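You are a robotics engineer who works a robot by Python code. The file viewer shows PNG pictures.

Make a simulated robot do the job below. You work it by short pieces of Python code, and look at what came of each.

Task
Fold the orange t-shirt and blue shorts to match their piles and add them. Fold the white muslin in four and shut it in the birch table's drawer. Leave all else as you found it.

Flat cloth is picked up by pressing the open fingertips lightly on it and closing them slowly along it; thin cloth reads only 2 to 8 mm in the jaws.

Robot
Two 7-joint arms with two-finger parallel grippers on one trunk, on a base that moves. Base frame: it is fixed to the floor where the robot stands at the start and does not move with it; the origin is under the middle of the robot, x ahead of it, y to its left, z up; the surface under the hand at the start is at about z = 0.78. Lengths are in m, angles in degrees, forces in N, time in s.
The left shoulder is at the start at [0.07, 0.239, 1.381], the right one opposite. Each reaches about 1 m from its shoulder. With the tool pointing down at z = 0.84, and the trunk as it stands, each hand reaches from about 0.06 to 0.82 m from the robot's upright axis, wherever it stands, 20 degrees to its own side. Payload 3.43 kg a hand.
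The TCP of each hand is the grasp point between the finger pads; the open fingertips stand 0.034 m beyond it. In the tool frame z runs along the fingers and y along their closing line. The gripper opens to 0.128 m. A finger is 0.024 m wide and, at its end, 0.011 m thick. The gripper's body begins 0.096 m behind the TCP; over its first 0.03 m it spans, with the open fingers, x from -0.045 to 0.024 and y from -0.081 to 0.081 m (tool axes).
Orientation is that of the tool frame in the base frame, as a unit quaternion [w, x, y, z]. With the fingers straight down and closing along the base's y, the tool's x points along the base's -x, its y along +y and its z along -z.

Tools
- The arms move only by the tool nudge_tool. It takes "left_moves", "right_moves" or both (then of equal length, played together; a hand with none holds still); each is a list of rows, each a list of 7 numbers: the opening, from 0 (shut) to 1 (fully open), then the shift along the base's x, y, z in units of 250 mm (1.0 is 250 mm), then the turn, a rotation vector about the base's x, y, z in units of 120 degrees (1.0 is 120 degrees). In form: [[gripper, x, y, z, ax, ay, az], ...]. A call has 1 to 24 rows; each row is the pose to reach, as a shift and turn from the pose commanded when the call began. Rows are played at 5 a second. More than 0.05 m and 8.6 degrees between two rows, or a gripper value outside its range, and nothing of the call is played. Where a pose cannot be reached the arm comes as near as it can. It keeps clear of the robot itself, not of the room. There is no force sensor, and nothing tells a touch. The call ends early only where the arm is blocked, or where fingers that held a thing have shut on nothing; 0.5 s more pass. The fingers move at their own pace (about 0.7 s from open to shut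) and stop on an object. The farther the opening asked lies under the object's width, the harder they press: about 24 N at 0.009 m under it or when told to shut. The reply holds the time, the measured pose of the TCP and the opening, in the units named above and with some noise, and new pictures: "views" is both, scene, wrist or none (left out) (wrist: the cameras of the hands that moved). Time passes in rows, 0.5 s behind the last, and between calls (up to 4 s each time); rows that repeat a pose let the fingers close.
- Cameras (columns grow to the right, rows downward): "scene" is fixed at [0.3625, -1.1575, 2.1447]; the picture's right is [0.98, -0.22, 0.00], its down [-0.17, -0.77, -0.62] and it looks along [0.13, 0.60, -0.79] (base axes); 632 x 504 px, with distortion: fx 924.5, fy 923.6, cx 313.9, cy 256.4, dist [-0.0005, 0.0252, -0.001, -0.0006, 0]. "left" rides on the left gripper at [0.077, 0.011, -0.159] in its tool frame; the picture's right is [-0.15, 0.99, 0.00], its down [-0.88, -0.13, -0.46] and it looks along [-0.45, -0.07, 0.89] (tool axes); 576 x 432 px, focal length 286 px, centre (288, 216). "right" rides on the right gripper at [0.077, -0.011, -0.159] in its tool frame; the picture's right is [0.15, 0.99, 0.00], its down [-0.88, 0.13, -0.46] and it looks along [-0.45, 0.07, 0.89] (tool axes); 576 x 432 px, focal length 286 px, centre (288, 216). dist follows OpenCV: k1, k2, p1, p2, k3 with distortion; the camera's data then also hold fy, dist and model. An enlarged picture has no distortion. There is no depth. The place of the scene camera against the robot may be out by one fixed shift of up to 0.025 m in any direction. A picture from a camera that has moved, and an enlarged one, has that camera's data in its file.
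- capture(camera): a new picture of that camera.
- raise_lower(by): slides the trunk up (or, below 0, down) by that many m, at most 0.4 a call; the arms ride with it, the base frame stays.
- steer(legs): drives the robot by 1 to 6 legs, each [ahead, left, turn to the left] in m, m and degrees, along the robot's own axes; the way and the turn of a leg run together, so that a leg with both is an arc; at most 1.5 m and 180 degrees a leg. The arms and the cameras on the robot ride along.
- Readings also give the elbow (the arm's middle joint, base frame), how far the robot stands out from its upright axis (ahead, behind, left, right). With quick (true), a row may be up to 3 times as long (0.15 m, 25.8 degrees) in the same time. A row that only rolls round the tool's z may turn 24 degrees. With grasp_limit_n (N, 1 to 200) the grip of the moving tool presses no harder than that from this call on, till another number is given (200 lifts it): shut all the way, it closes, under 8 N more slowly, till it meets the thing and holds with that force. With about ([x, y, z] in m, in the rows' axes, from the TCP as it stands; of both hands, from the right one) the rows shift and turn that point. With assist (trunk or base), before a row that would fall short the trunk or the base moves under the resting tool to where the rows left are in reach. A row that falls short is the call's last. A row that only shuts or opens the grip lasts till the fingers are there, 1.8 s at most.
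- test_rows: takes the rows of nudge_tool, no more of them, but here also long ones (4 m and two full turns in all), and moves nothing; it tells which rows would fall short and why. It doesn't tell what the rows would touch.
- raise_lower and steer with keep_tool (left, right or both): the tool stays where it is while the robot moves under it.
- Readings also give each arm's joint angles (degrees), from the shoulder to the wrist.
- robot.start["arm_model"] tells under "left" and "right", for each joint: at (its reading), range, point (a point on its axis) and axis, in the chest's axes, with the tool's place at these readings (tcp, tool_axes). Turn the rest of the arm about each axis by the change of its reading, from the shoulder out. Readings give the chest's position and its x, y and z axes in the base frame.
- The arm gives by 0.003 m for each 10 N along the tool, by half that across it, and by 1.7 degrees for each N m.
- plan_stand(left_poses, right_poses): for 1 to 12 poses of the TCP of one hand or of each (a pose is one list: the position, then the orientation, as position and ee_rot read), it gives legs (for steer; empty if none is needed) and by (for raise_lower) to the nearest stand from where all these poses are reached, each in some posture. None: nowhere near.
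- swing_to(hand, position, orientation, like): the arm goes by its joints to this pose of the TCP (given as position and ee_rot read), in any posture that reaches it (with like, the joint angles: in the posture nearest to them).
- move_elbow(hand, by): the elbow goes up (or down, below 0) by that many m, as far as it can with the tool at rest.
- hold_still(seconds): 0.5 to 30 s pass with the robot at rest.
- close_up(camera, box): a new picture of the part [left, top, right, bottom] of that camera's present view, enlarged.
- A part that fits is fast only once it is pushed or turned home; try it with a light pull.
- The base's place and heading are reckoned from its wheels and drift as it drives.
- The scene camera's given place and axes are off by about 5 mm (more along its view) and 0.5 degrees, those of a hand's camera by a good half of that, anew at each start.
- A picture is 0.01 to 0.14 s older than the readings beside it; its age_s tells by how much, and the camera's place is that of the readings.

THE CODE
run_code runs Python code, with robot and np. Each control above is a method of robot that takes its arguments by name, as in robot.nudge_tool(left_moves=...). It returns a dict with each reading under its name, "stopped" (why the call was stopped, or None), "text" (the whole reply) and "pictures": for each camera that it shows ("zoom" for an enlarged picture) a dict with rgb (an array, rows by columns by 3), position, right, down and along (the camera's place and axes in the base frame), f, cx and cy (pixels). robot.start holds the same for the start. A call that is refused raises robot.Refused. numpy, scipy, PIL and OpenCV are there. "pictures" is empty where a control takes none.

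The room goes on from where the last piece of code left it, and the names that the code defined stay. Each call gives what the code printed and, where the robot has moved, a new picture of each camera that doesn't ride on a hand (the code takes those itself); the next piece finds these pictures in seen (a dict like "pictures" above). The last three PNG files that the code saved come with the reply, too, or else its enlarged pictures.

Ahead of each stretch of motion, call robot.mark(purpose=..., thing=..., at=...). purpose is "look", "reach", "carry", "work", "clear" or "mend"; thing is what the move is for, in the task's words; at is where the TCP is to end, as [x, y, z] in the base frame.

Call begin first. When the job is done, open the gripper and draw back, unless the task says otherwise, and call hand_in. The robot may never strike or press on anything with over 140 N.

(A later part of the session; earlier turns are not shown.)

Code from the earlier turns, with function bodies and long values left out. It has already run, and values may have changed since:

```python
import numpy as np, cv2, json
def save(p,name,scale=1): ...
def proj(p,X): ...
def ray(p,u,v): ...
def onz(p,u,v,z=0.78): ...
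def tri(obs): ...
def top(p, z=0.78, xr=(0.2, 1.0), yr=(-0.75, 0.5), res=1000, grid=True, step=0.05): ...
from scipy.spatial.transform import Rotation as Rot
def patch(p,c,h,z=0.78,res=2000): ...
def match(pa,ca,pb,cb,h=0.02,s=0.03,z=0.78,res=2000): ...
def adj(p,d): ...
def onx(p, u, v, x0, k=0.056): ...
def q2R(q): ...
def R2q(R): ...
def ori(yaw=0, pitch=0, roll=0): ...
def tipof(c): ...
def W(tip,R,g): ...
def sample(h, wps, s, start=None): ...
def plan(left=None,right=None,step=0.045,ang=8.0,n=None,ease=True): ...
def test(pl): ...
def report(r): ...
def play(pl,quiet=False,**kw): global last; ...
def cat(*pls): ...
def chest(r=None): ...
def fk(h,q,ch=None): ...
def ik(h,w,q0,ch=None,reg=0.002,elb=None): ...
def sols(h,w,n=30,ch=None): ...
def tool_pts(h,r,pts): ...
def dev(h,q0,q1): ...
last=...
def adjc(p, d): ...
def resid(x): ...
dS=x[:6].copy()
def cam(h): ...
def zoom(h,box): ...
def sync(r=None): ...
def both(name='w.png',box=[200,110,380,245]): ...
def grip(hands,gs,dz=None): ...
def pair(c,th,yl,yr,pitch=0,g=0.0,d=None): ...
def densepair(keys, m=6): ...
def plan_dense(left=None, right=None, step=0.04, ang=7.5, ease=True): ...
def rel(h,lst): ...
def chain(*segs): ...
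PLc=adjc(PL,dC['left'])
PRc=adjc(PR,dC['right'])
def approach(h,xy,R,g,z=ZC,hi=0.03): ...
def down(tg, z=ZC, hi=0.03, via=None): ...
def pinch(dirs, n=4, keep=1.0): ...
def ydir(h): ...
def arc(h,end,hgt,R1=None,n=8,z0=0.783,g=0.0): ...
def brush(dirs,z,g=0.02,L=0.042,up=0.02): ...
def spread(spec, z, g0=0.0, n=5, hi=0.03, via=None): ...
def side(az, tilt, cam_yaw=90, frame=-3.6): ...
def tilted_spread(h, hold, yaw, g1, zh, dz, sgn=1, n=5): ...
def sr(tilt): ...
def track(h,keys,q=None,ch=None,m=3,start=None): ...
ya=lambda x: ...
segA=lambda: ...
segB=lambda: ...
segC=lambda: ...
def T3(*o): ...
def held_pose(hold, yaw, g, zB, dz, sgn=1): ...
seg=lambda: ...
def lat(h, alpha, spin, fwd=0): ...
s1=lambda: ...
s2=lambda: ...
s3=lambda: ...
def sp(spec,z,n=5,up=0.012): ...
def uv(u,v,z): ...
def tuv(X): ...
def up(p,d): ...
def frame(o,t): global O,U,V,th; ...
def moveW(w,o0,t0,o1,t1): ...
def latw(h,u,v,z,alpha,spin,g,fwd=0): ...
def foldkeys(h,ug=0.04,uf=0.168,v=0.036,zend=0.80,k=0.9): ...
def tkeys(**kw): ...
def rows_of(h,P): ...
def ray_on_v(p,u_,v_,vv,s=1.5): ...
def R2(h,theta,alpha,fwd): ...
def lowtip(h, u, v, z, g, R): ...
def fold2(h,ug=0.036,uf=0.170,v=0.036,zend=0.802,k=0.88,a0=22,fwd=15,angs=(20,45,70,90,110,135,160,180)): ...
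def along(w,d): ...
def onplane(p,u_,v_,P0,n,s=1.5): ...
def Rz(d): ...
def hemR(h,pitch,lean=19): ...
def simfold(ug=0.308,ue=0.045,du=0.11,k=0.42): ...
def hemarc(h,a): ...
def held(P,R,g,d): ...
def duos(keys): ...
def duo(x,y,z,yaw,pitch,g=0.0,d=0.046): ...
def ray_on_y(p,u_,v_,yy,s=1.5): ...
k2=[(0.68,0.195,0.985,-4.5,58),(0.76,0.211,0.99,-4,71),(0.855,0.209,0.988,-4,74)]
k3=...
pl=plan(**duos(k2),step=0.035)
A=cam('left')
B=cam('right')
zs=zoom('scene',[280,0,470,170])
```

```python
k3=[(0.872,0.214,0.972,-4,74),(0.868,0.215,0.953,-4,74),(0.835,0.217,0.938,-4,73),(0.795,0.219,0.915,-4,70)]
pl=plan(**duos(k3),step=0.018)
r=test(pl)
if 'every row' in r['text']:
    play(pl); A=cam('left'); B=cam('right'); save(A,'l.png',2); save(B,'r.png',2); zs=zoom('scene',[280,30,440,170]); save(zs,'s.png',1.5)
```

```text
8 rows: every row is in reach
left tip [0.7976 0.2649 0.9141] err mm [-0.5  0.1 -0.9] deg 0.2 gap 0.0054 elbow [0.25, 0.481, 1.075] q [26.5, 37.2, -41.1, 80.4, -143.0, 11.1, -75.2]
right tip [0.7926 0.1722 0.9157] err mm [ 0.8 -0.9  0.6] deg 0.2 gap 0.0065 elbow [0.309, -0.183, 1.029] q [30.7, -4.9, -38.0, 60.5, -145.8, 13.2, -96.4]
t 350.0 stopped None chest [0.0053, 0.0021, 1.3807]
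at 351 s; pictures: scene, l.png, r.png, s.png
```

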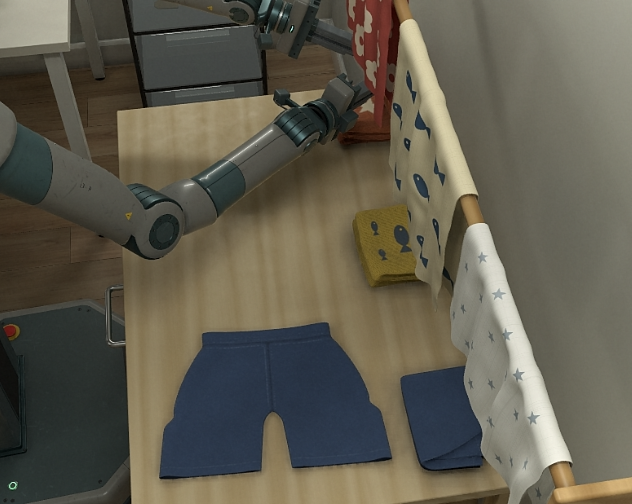

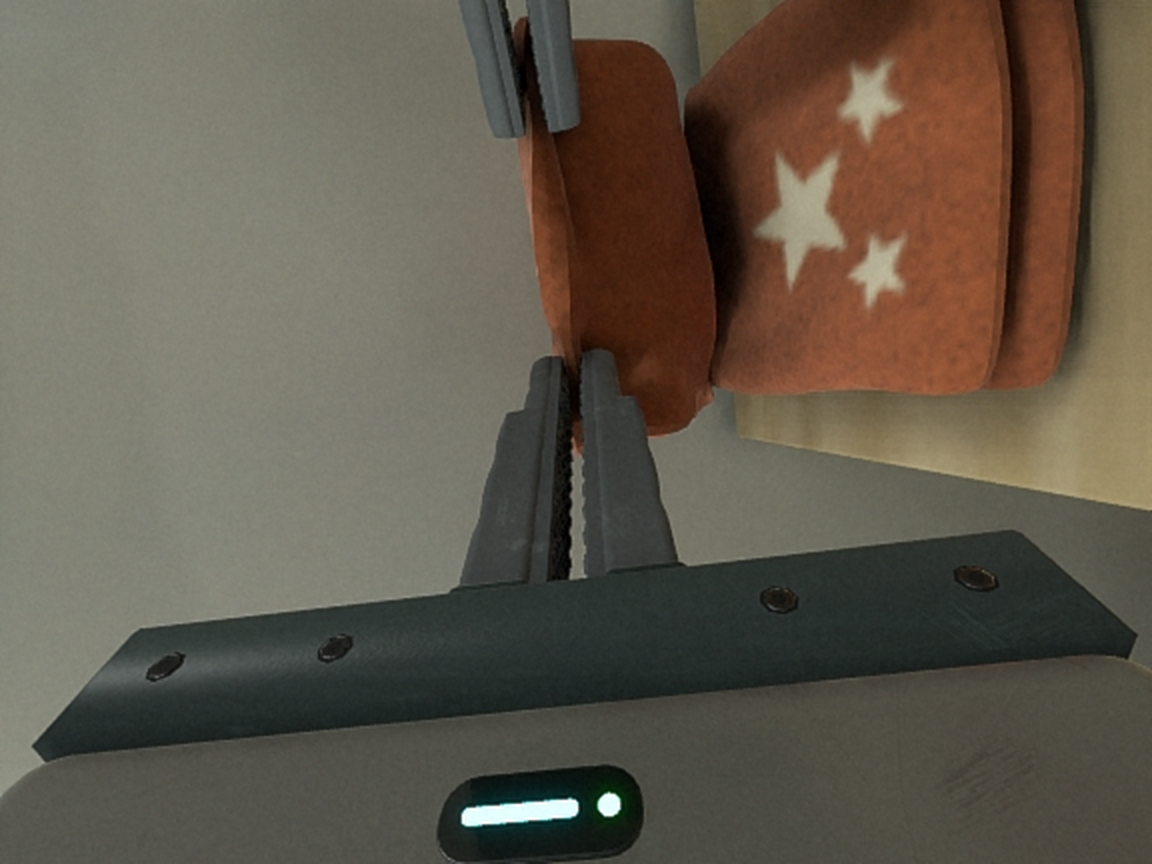

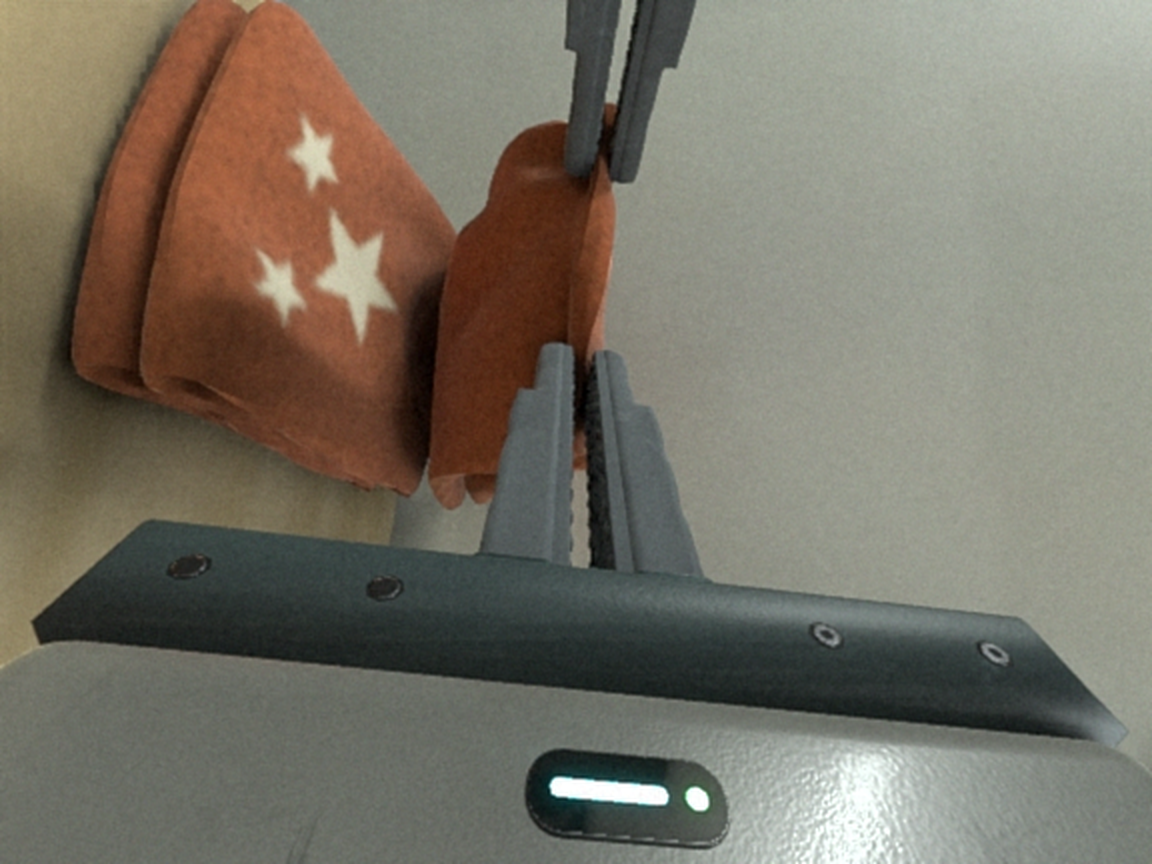

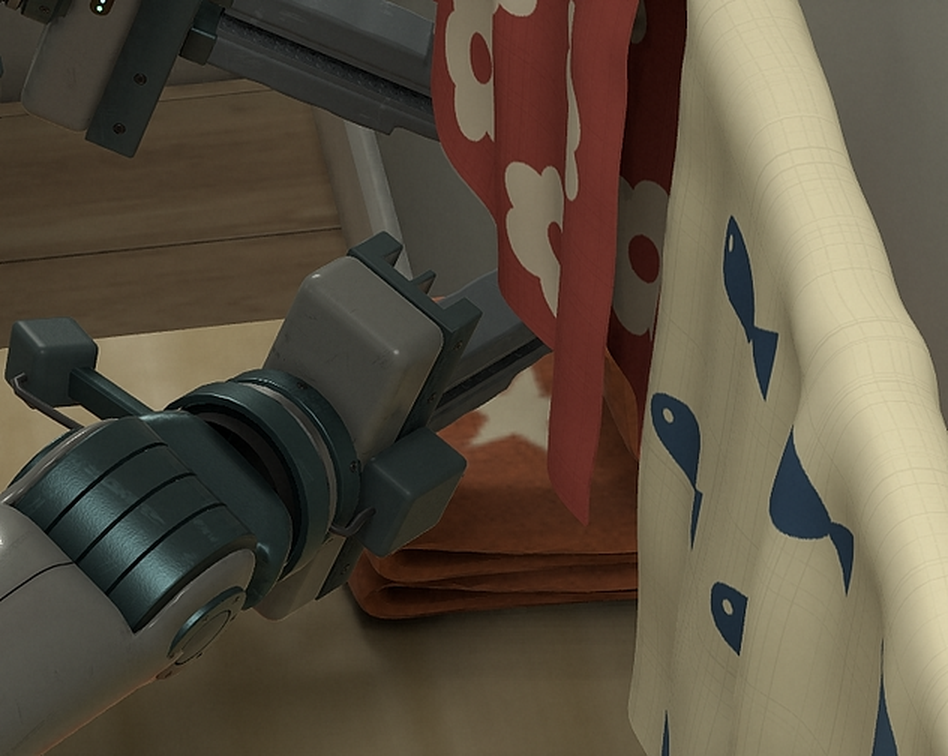

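```python
k4=[(0.76,0.22,0.888,-4,66),(0.736,0.221,0.86,-4,60),(0.724,0.221,0.841,-4,55)]
pl=plan(**duos(k4),step=0.02)
r=test(pl)
if 'every row' in r['text']:
    play(pl); A=cam('left'); B=cam('right'); save(A,'l.png',2); save(B,'r.png',2); zs=zoom('scene',[280,30,440,170]); save(zs,'s.png',1.5)
```

```text
6 rows: every row is in reach
left tip [0.726  0.2665 0.8413] err mm [-1.1 -0.3  0.4] deg 0.2 gap 0.0054 elbow [0.219, 0.497, 1.071] q [21.5, 39.7, -41.3, 86.1, -140.7, 23.7, -72.0]
right tip [0.7203 0.1744 0.842 ] err mm [-0.5 -0.8  1. ] deg 0.1 gap 0.0065 elbow [0.255, -0.173, 0.999] q [22.2, -6.5, -32.7, 66.6, -149.8, 26.1, -91.0]
t 353.1 stopped None chest [0.0047, 0.0021, 1.3808]
at 353 s; pictures: scene, l.png, r.png, s.png
```

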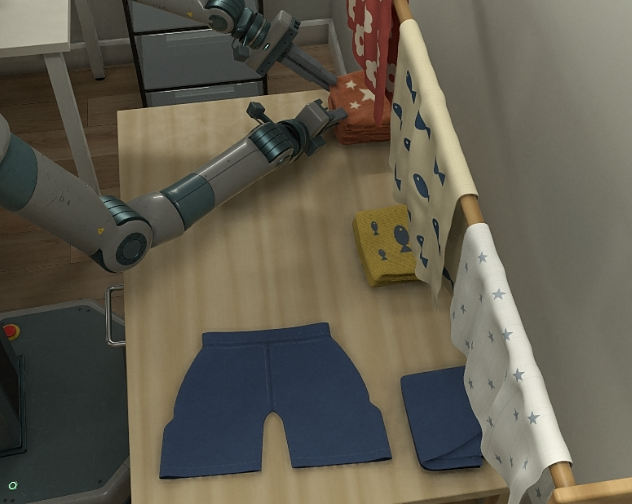

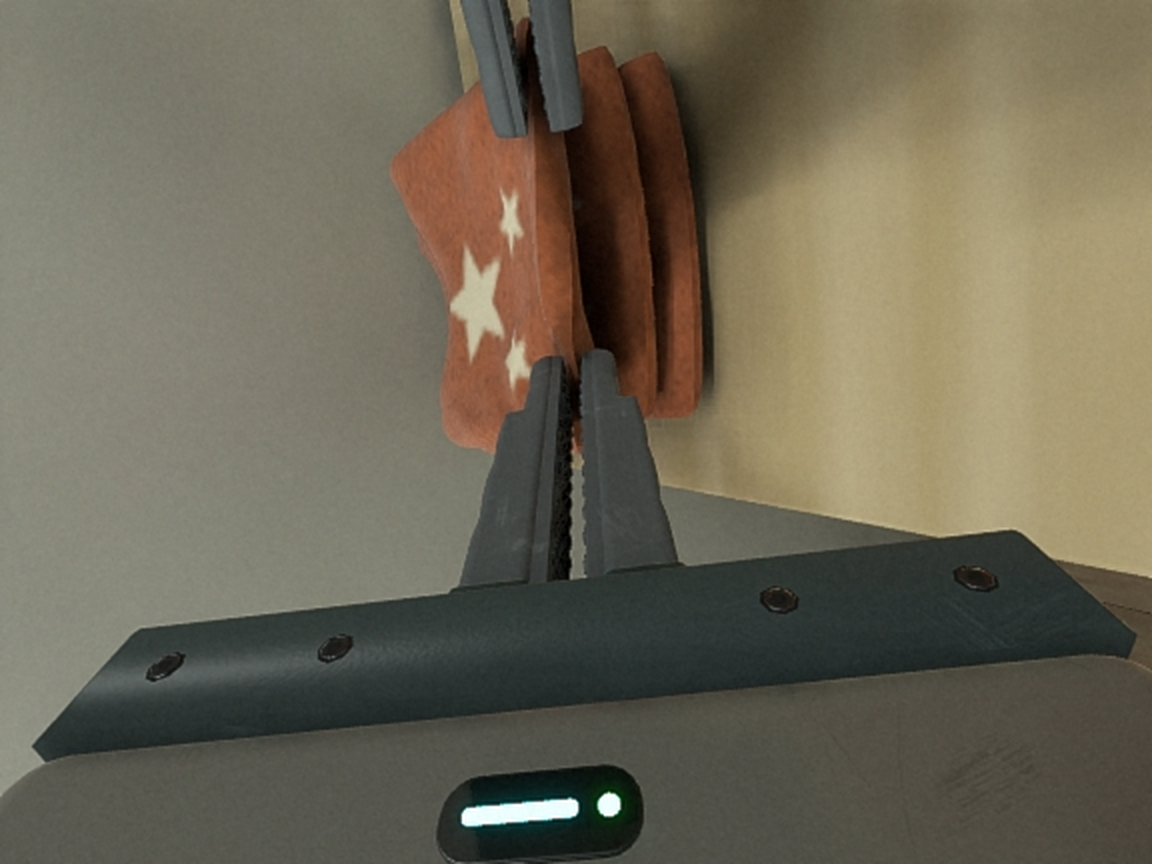

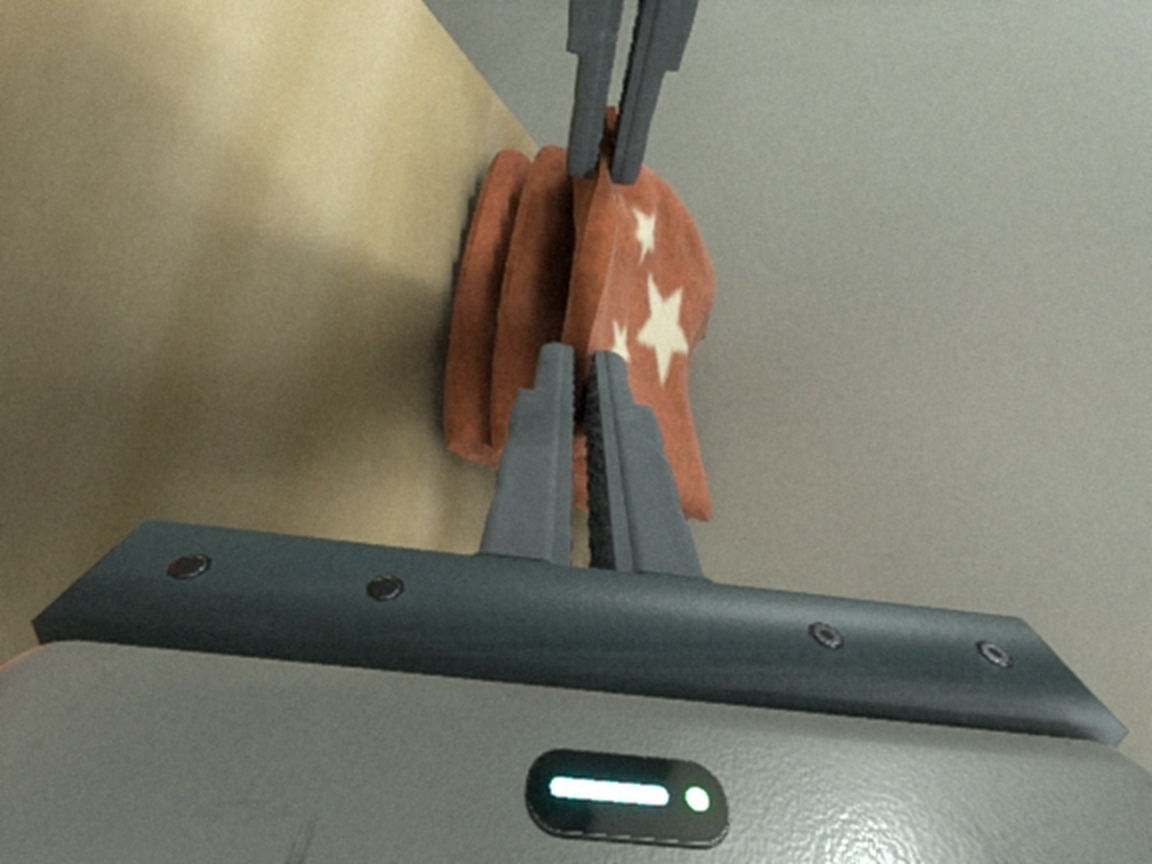

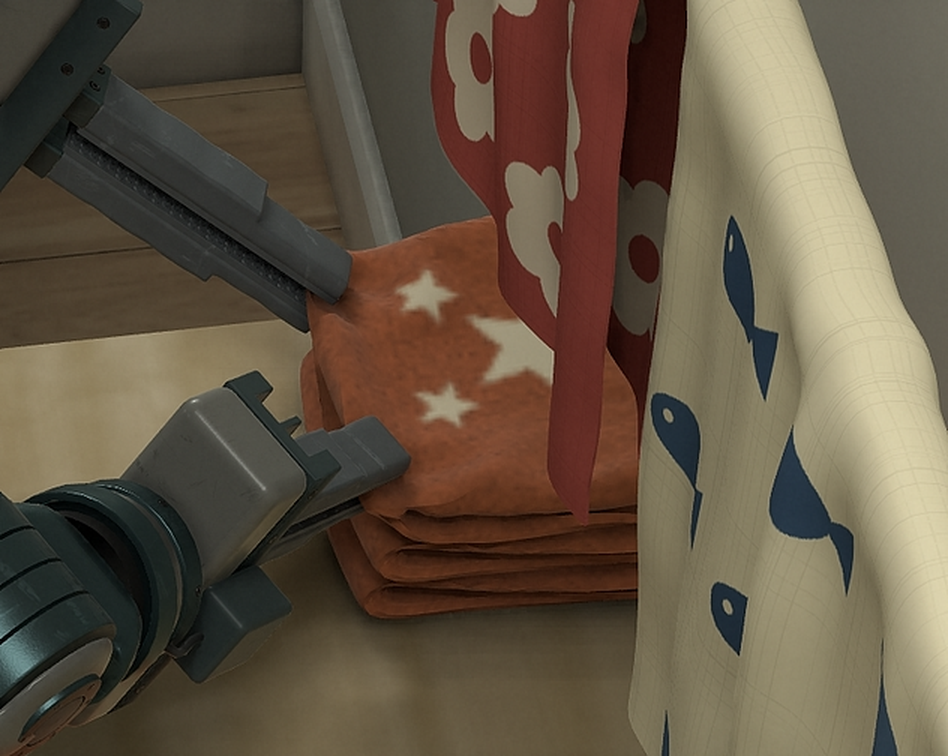

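```python
for nm,a,b in(('star L',(470,362),(648,274)),('star R',(466,246),(662,384)),('Rsh',(391,165),(710,518))):
    print(nm,end=' ');T3((A,*a,2),(B,*b,2))
robot.mark(purpose='clear',thing='orange t-shirt',at=[0.58,0.28,0.92])
k5=[(0.724,0.221,0.841,-4,55,0.014),(0.722,0.221,0.843,-4,55,0.024),(0.718,0.221,0.846,-4,55,0.032),(0.702,0.222,0.848,-4,55,0.038),(0.682,0.223,0.858,-4,54,0.04)]
pl=duos(k5); r=test(pl)
if 'every row' in r['text']:
    play(pl); A=cam('left'); B=cam('right'); save(A,'l.png',2); save(B,'r.png',2); zs=zoom('scene',[280,30,440,170]); save(zs,'s.png',1.5)
```

```text
star L [0.7879 0.2475 0.8464] [0.0072 0.0072]
star R [0.7979 0.1952 0.8426] [0.0015 0.0015]
Rsh [0.8556 0.136  0.8502] [0.0016 0.0016]
5 rows: every row is in reach
left tip [0.684  0.2685 0.858 ] err mm [-1.  -0.3  0.2] deg 0.5 gap 0.0383 elbow [0.183, 0.514, 1.071] q [15.6, 42.5, -36.7, 95.7, -144.6, 28.8, -67.7]
right tip [0.6786 0.1768 0.8586] err mm [-0.1 -0.3  0.7] deg 0.3 gap 0.0405 elbow [0.213, -0.17, 0.982] q [15.9, -7.1, -30.7, 77.8, -157.1, 33.4, -87.2]
t 360.2 stopped None chest [0.004, 0.0023, 1.3807]
at 360 s; pictures: scene, l.png, r.png, s.png
```

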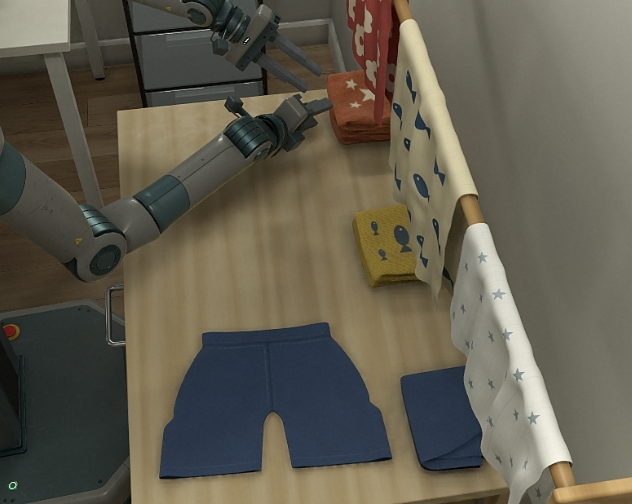

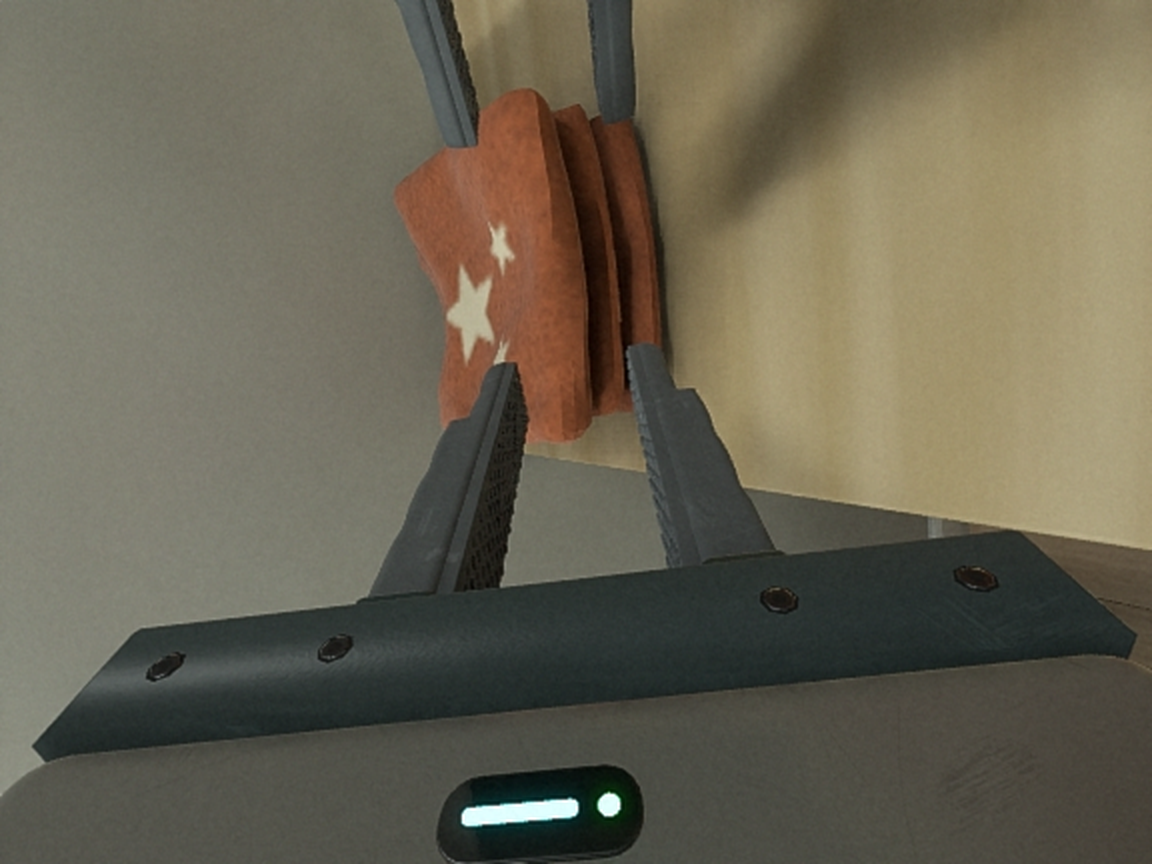

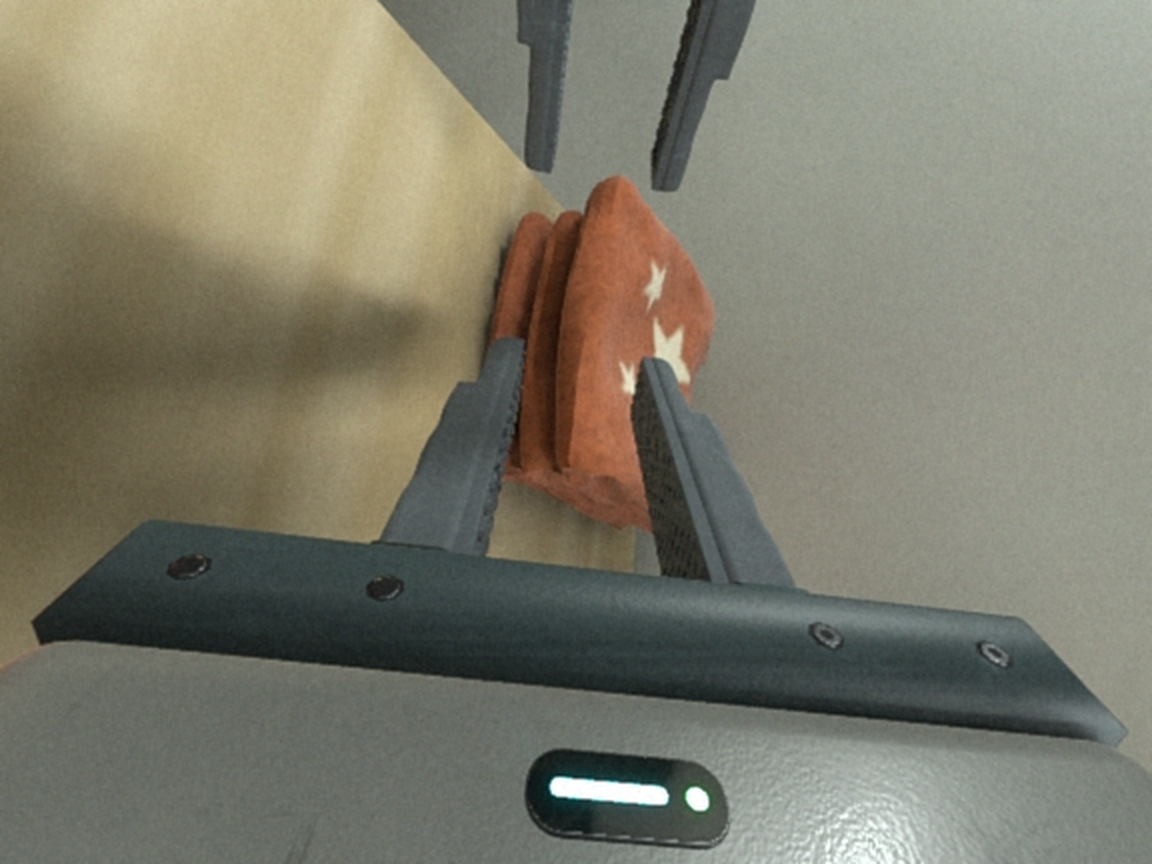

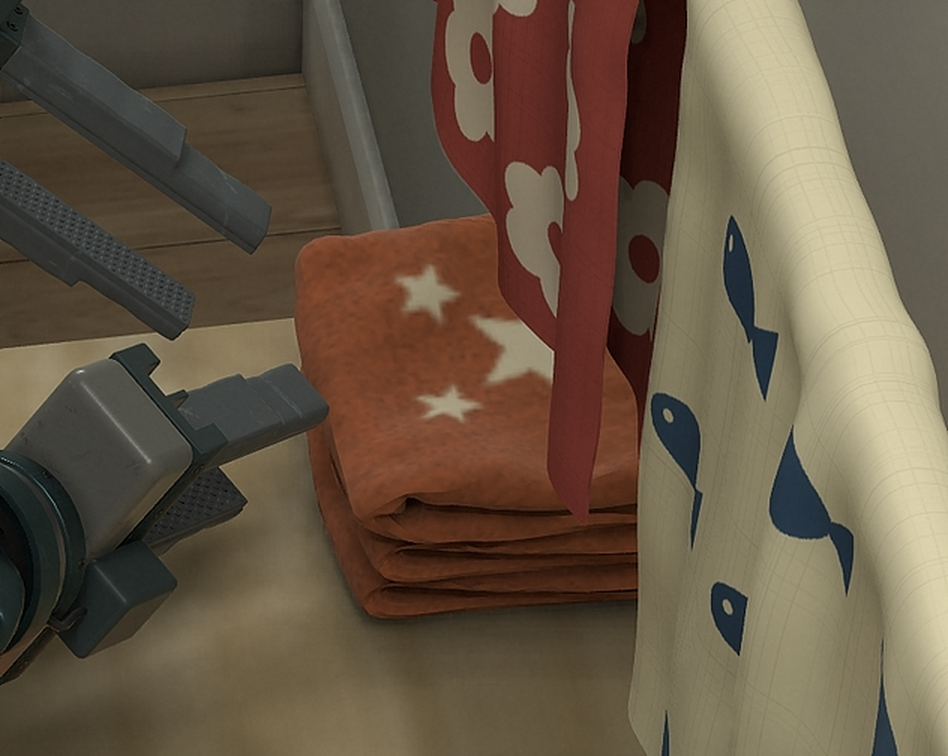

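```python
S=cam('scene')
z1=zoom('scene',[385,350,525,490]); save(z1,'a.png',1.6)
z2=zoom('scene',[140,290,410,504]); save(top(z2,0.782,xr=(0.22,0.70),yr=(-0.62,-0.2),res=1800,step=0.02),'t.png')
save(top(z1,0.797,xr=(0.64,0.90),yr=(-0.66,-0.36),res=2600,step=0.02),'b.png')
```

```text
at 360 s; pictures: a.png, t.png, b.png
```

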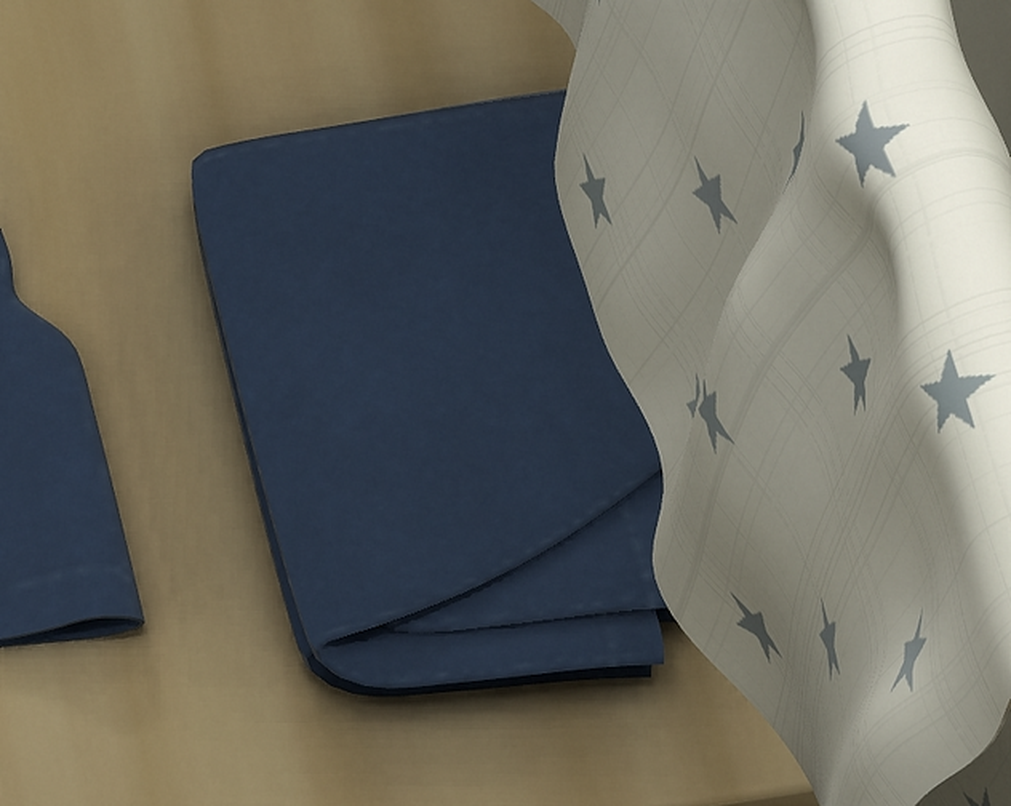

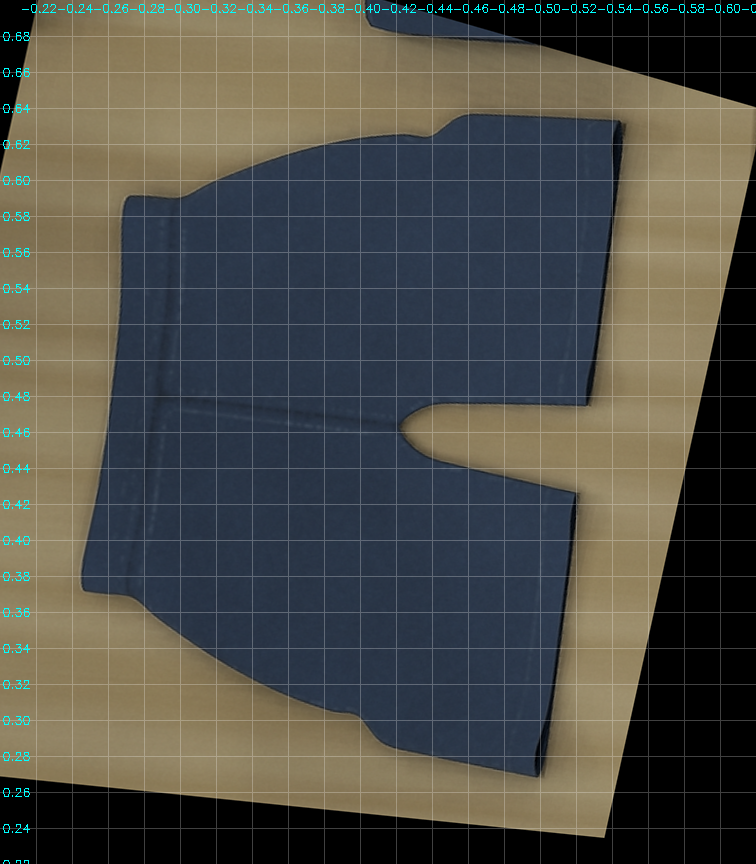

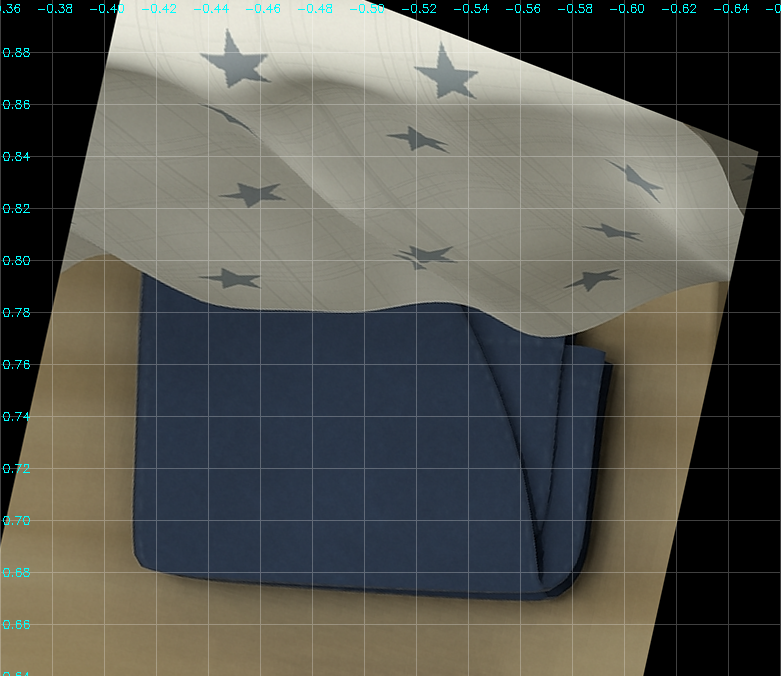

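```python
print(last['text']); print(dS)
z3=zoom('scene',[0,280,220,504]); save(z3,'a.png',1.5)
```

```text
t: 360.2
left_position: [0.6588, 0.2809, 0.8772]
left_ee_rot: [0.2, -0.55, 0.693, -0.421]
left_finger_gap: 0.0383
left_joint angles: [15.6, 42.5, -36.7, 95.7, -144.6, 28.8, -67.7]
left_elbow: [0.183, 0.514, 1.071]
right_position: [0.6567, 0.1555, 0.8736]
right_ee_rot: [0.091, 0.498, 0.687, 0.521]
right_finger_gap: 0.0405
right_joint angles: [15.9, -7.1, -30.7, 77.8, -157.1, 33.4, -87.2]
right_elbow: [0.213, -0.17, 0.982]
left joints allow a turn about the tool's z of: [140.0, -220.0]
right joints allow a turn about the tool's z of: [0.0, -110.0]
trunk travel left (down, up): [-0.861, 0.079]
robot x, y, heading: [0.0001, -0.0009, -0.2]
stands out: [0.7, 0.3, 0.6, 0.3]
chest position: [0.004, 0.0023, 1.3807]
chest axes: [[1.0, 0.0, -0.0029], [0.0, 1.0, -0.0017], [0.0029, 0.0017, 1.0]]
[ 0.00963074  0.00838603 -0.00945662 -0.00585499  0.00057471  0.00024971]
at 360 s; pictures: a.png
```

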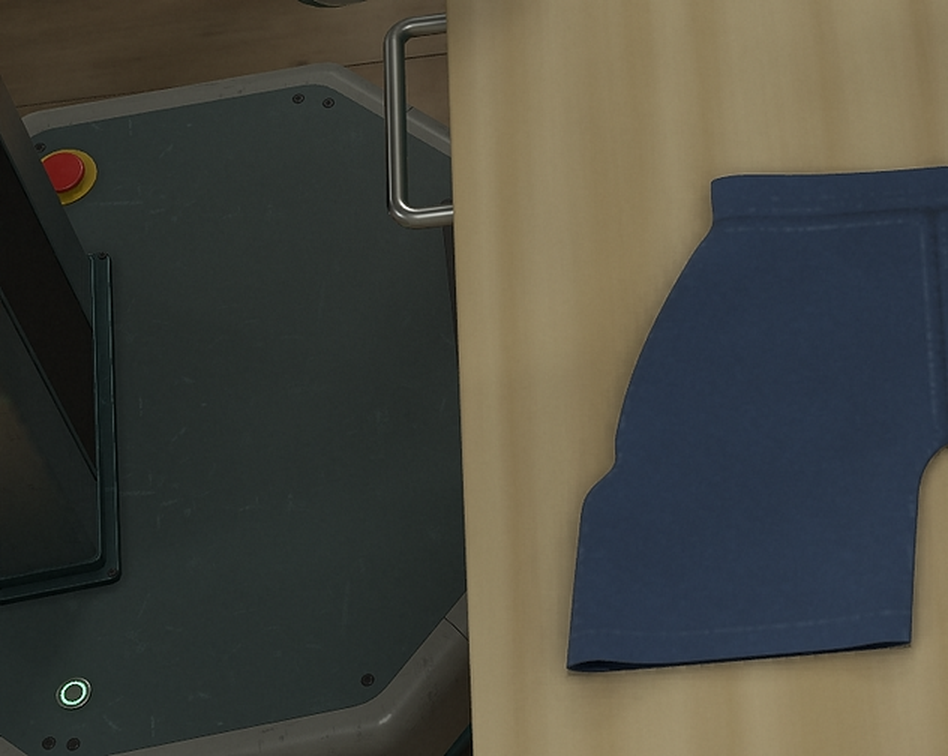

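```python
for z in (0.1,0.15,0.2,0.25):
    print(z,[onz(z3,u/1.5,v/1.5,z)[:2].round(3) for u,v in((298,98),(328,102),(368,680),(345,66),(400,745),(468,645))])
save(PRc,'r.png',2); save(PLc,'l.png',2)
```

```text
0.1 [array([0.064, 0.356]), array([0.087, 0.347]), array([ 0.081, -0.15 ]), array([0.103, 0.38 ]), array([ 0.099, -0.202]), array([ 0.151, -0.139])]
0.15 [array([0.072, 0.319]), array([0.094, 0.311]), array([ 0.088, -0.174]), array([0.109, 0.342]), array([ 0.105, -0.226]), array([ 0.157, -0.163])]
0.2 [array([0.079, 0.282]), array([0.101, 0.274]), array([ 0.095, -0.199]), array([0.116, 0.304]), array([ 0.112, -0.249]), array([ 0.162, -0.188])]
0.25 [array([0.087, 0.245]), array([0.108, 0.237]), array([ 0.102, -0.223]), array([0.123, 0.267]), array([ 0.119, -0.272]), array([ 0.167, -0.213])]
at 360 s; pictures: r.png, l.png
```

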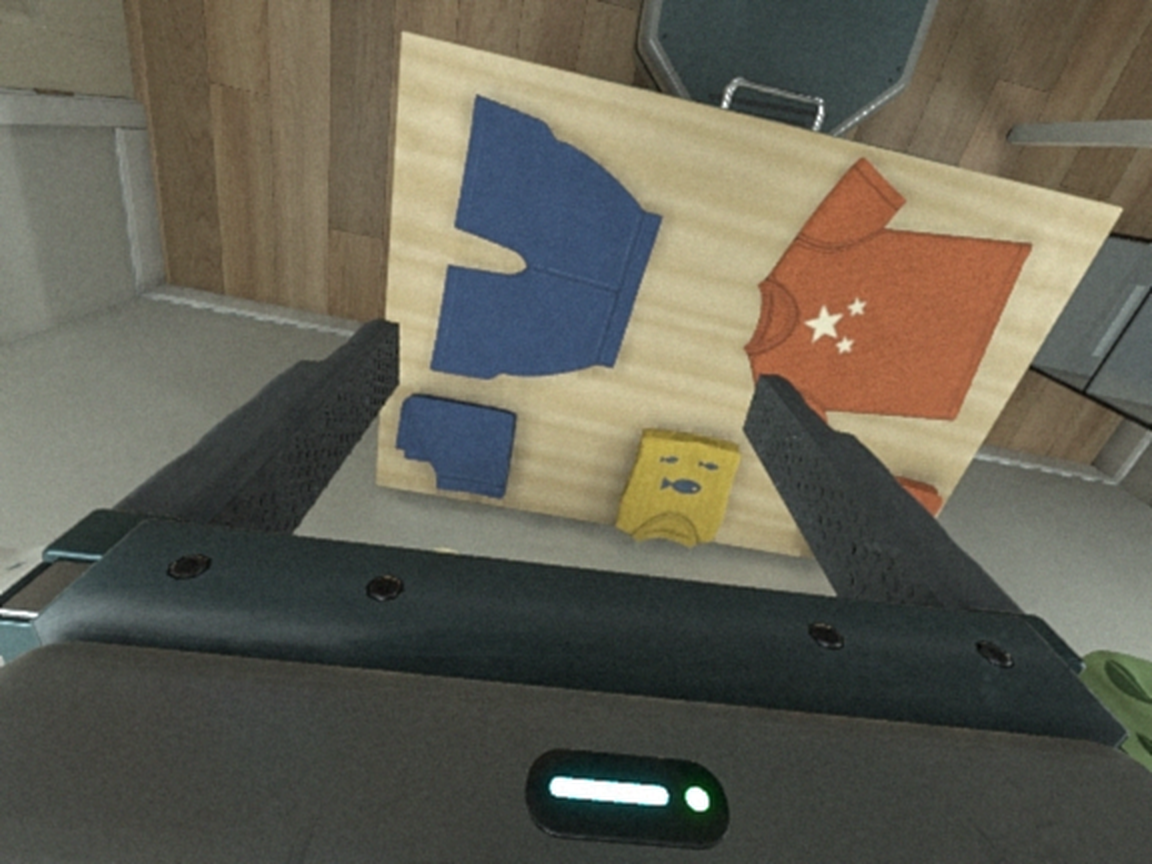

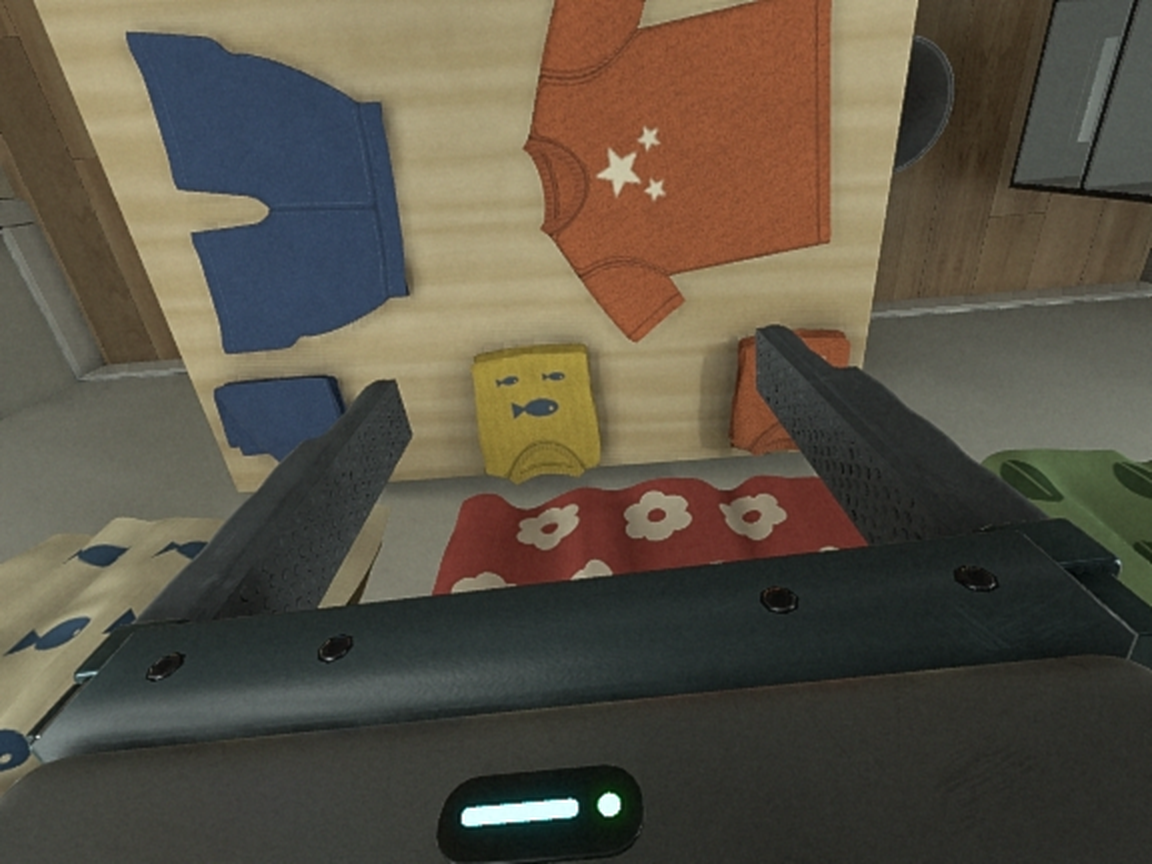

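```python
robot.mark(purpose='reach',thing='blue shorts',at=[0.56,0.04,0.89])
pl=plan(left=[W([0.66,0.25,0.90],ori(86,35,-12),0.034),W([0.63,0.19,0.905],ori(85,22,-5),0.03)],right=[W([0.64,0.10,0.885],Rot.from_rotvec([0,-np.radians(38),0])*ori(-95,0,30),0.034),W([0.61,-0.06,0.88],ori(-96,22,12),0.03)])
r=test(pl)
if 'every row' in r['text']:
    play(pl); A=cam('left'); B=cam('right'); save(A,'l.png',2); save(B,'r.png',2)
```

```text
8 rows: right hand would fall short: row 2 (row 2: joint 5 at its end (1 is at the shoulder); short by 0.005 m and 1.0 degrees; another posture of the arm reaches the last pose; with assist the robot looks for a place from which the rows are in reach)
at 360 s; pictures: scene
```

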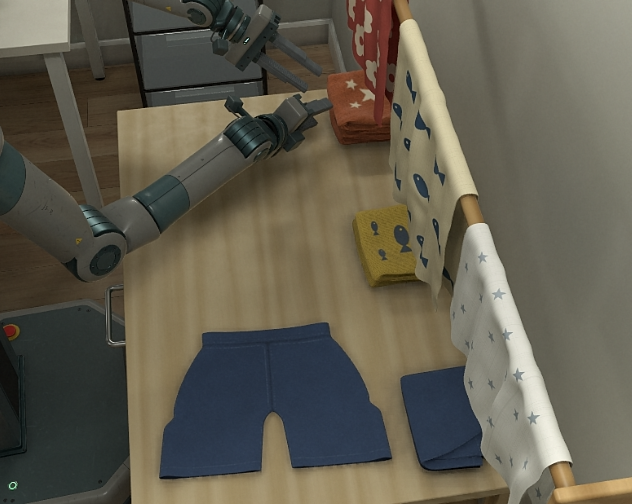

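```python
def pl_(yaw,pitch,roll): return Rot.from_rotvec([0,-np.radians(pitch),0])*ori(yaw,0,roll)
pl=plan(left=[W([0.66,0.25,0.90],pl_(86,35,-12),0.034),W([0.63,0.19,0.905],pl_(85,22,-5),0.03)],right=[W([0.645,0.09,0.88],pl_(-95,33,35),0.034),W([0.61,-0.06,0.88],pl_(-96,18,15),0.03)])
r=test(pl)
if 'every row' in r['text']:
    play(pl); A=cam('left'); B=cam('right'); save(A,'l.png',2); save(B,'r.png',2)
```

```text
8 rows: every row is in reach
left tip [0.6284 0.1889 0.9052] err mm [-1.4 -1.   0.3] deg 0.5 gap 0.0305 elbow [0.295, 0.447, 1.08] q [33.1, 32.1, -44.5, 108.0, -146.0, 88.8, -48.1]
right tip [ 0.61   -0.0608  0.8803] err mm [ 0.  -0.8  0.4] deg 0.1 gap 0.0305 elbow [0.279, -0.334, 1.018] q [26.3, 15.3, -36.2, 103.3, -150.9, 90.8, -44.1]
t 363.1 stopped None chest [0.0049, 0.0007, 1.3809]
at 363 s; pictures: scene, l.png, r.png
```

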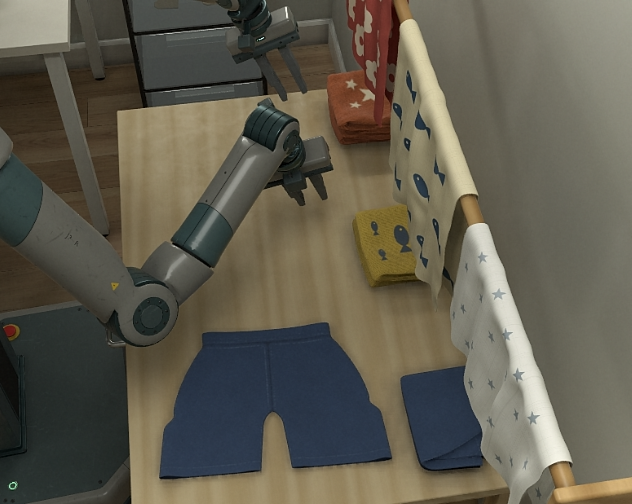

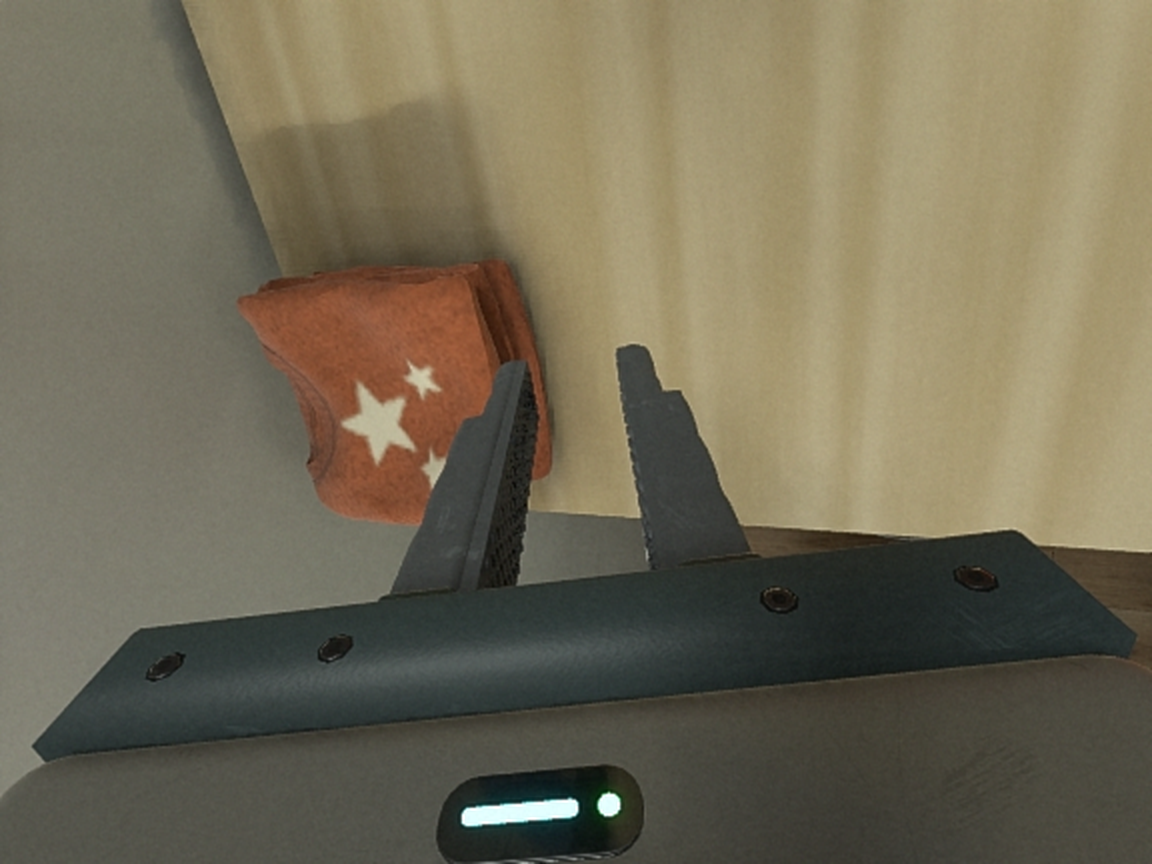

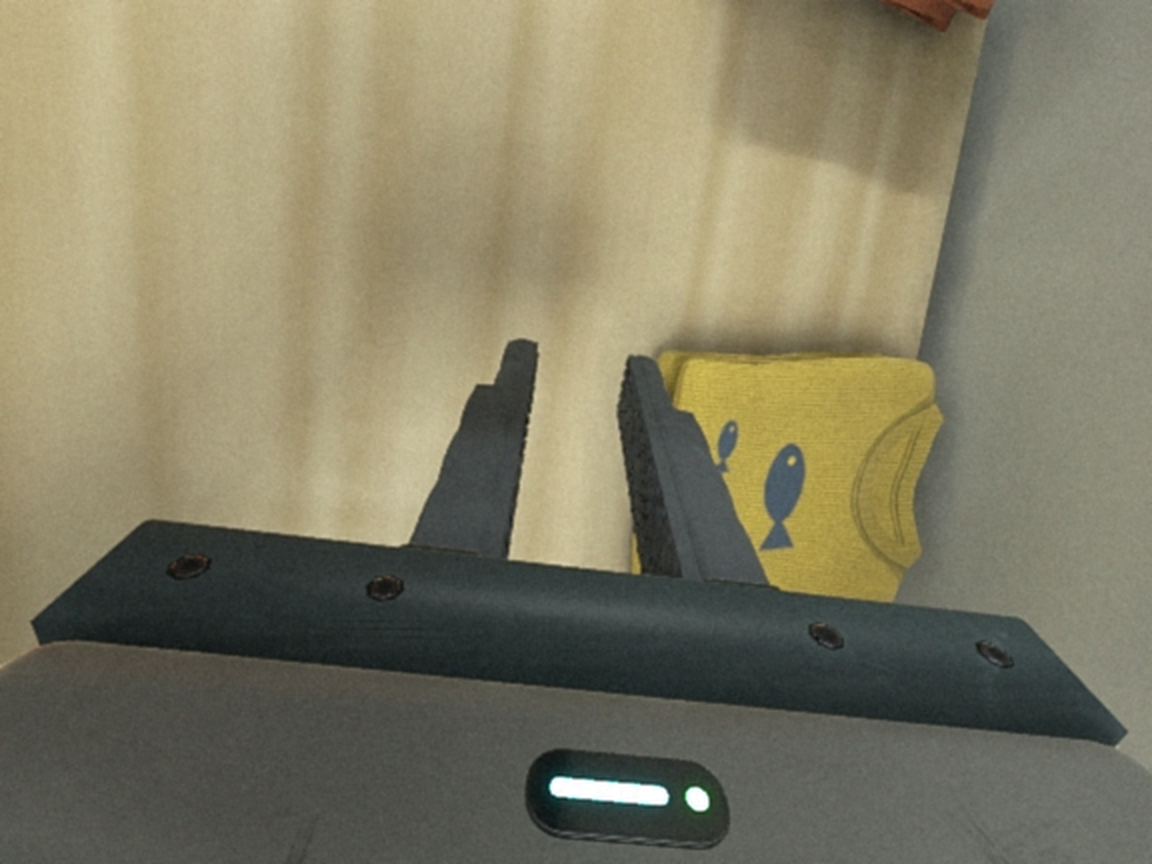

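```python
za=zoom('left',[100,115,290,275]); save(za,'a.png',1.6)
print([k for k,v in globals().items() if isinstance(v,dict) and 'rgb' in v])
```

```text
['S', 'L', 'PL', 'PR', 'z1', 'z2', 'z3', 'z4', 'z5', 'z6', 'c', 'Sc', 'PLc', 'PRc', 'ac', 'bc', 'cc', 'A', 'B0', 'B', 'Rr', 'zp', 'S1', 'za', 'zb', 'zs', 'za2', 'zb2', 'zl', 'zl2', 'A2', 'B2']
at 363 s; pictures: a.png
```

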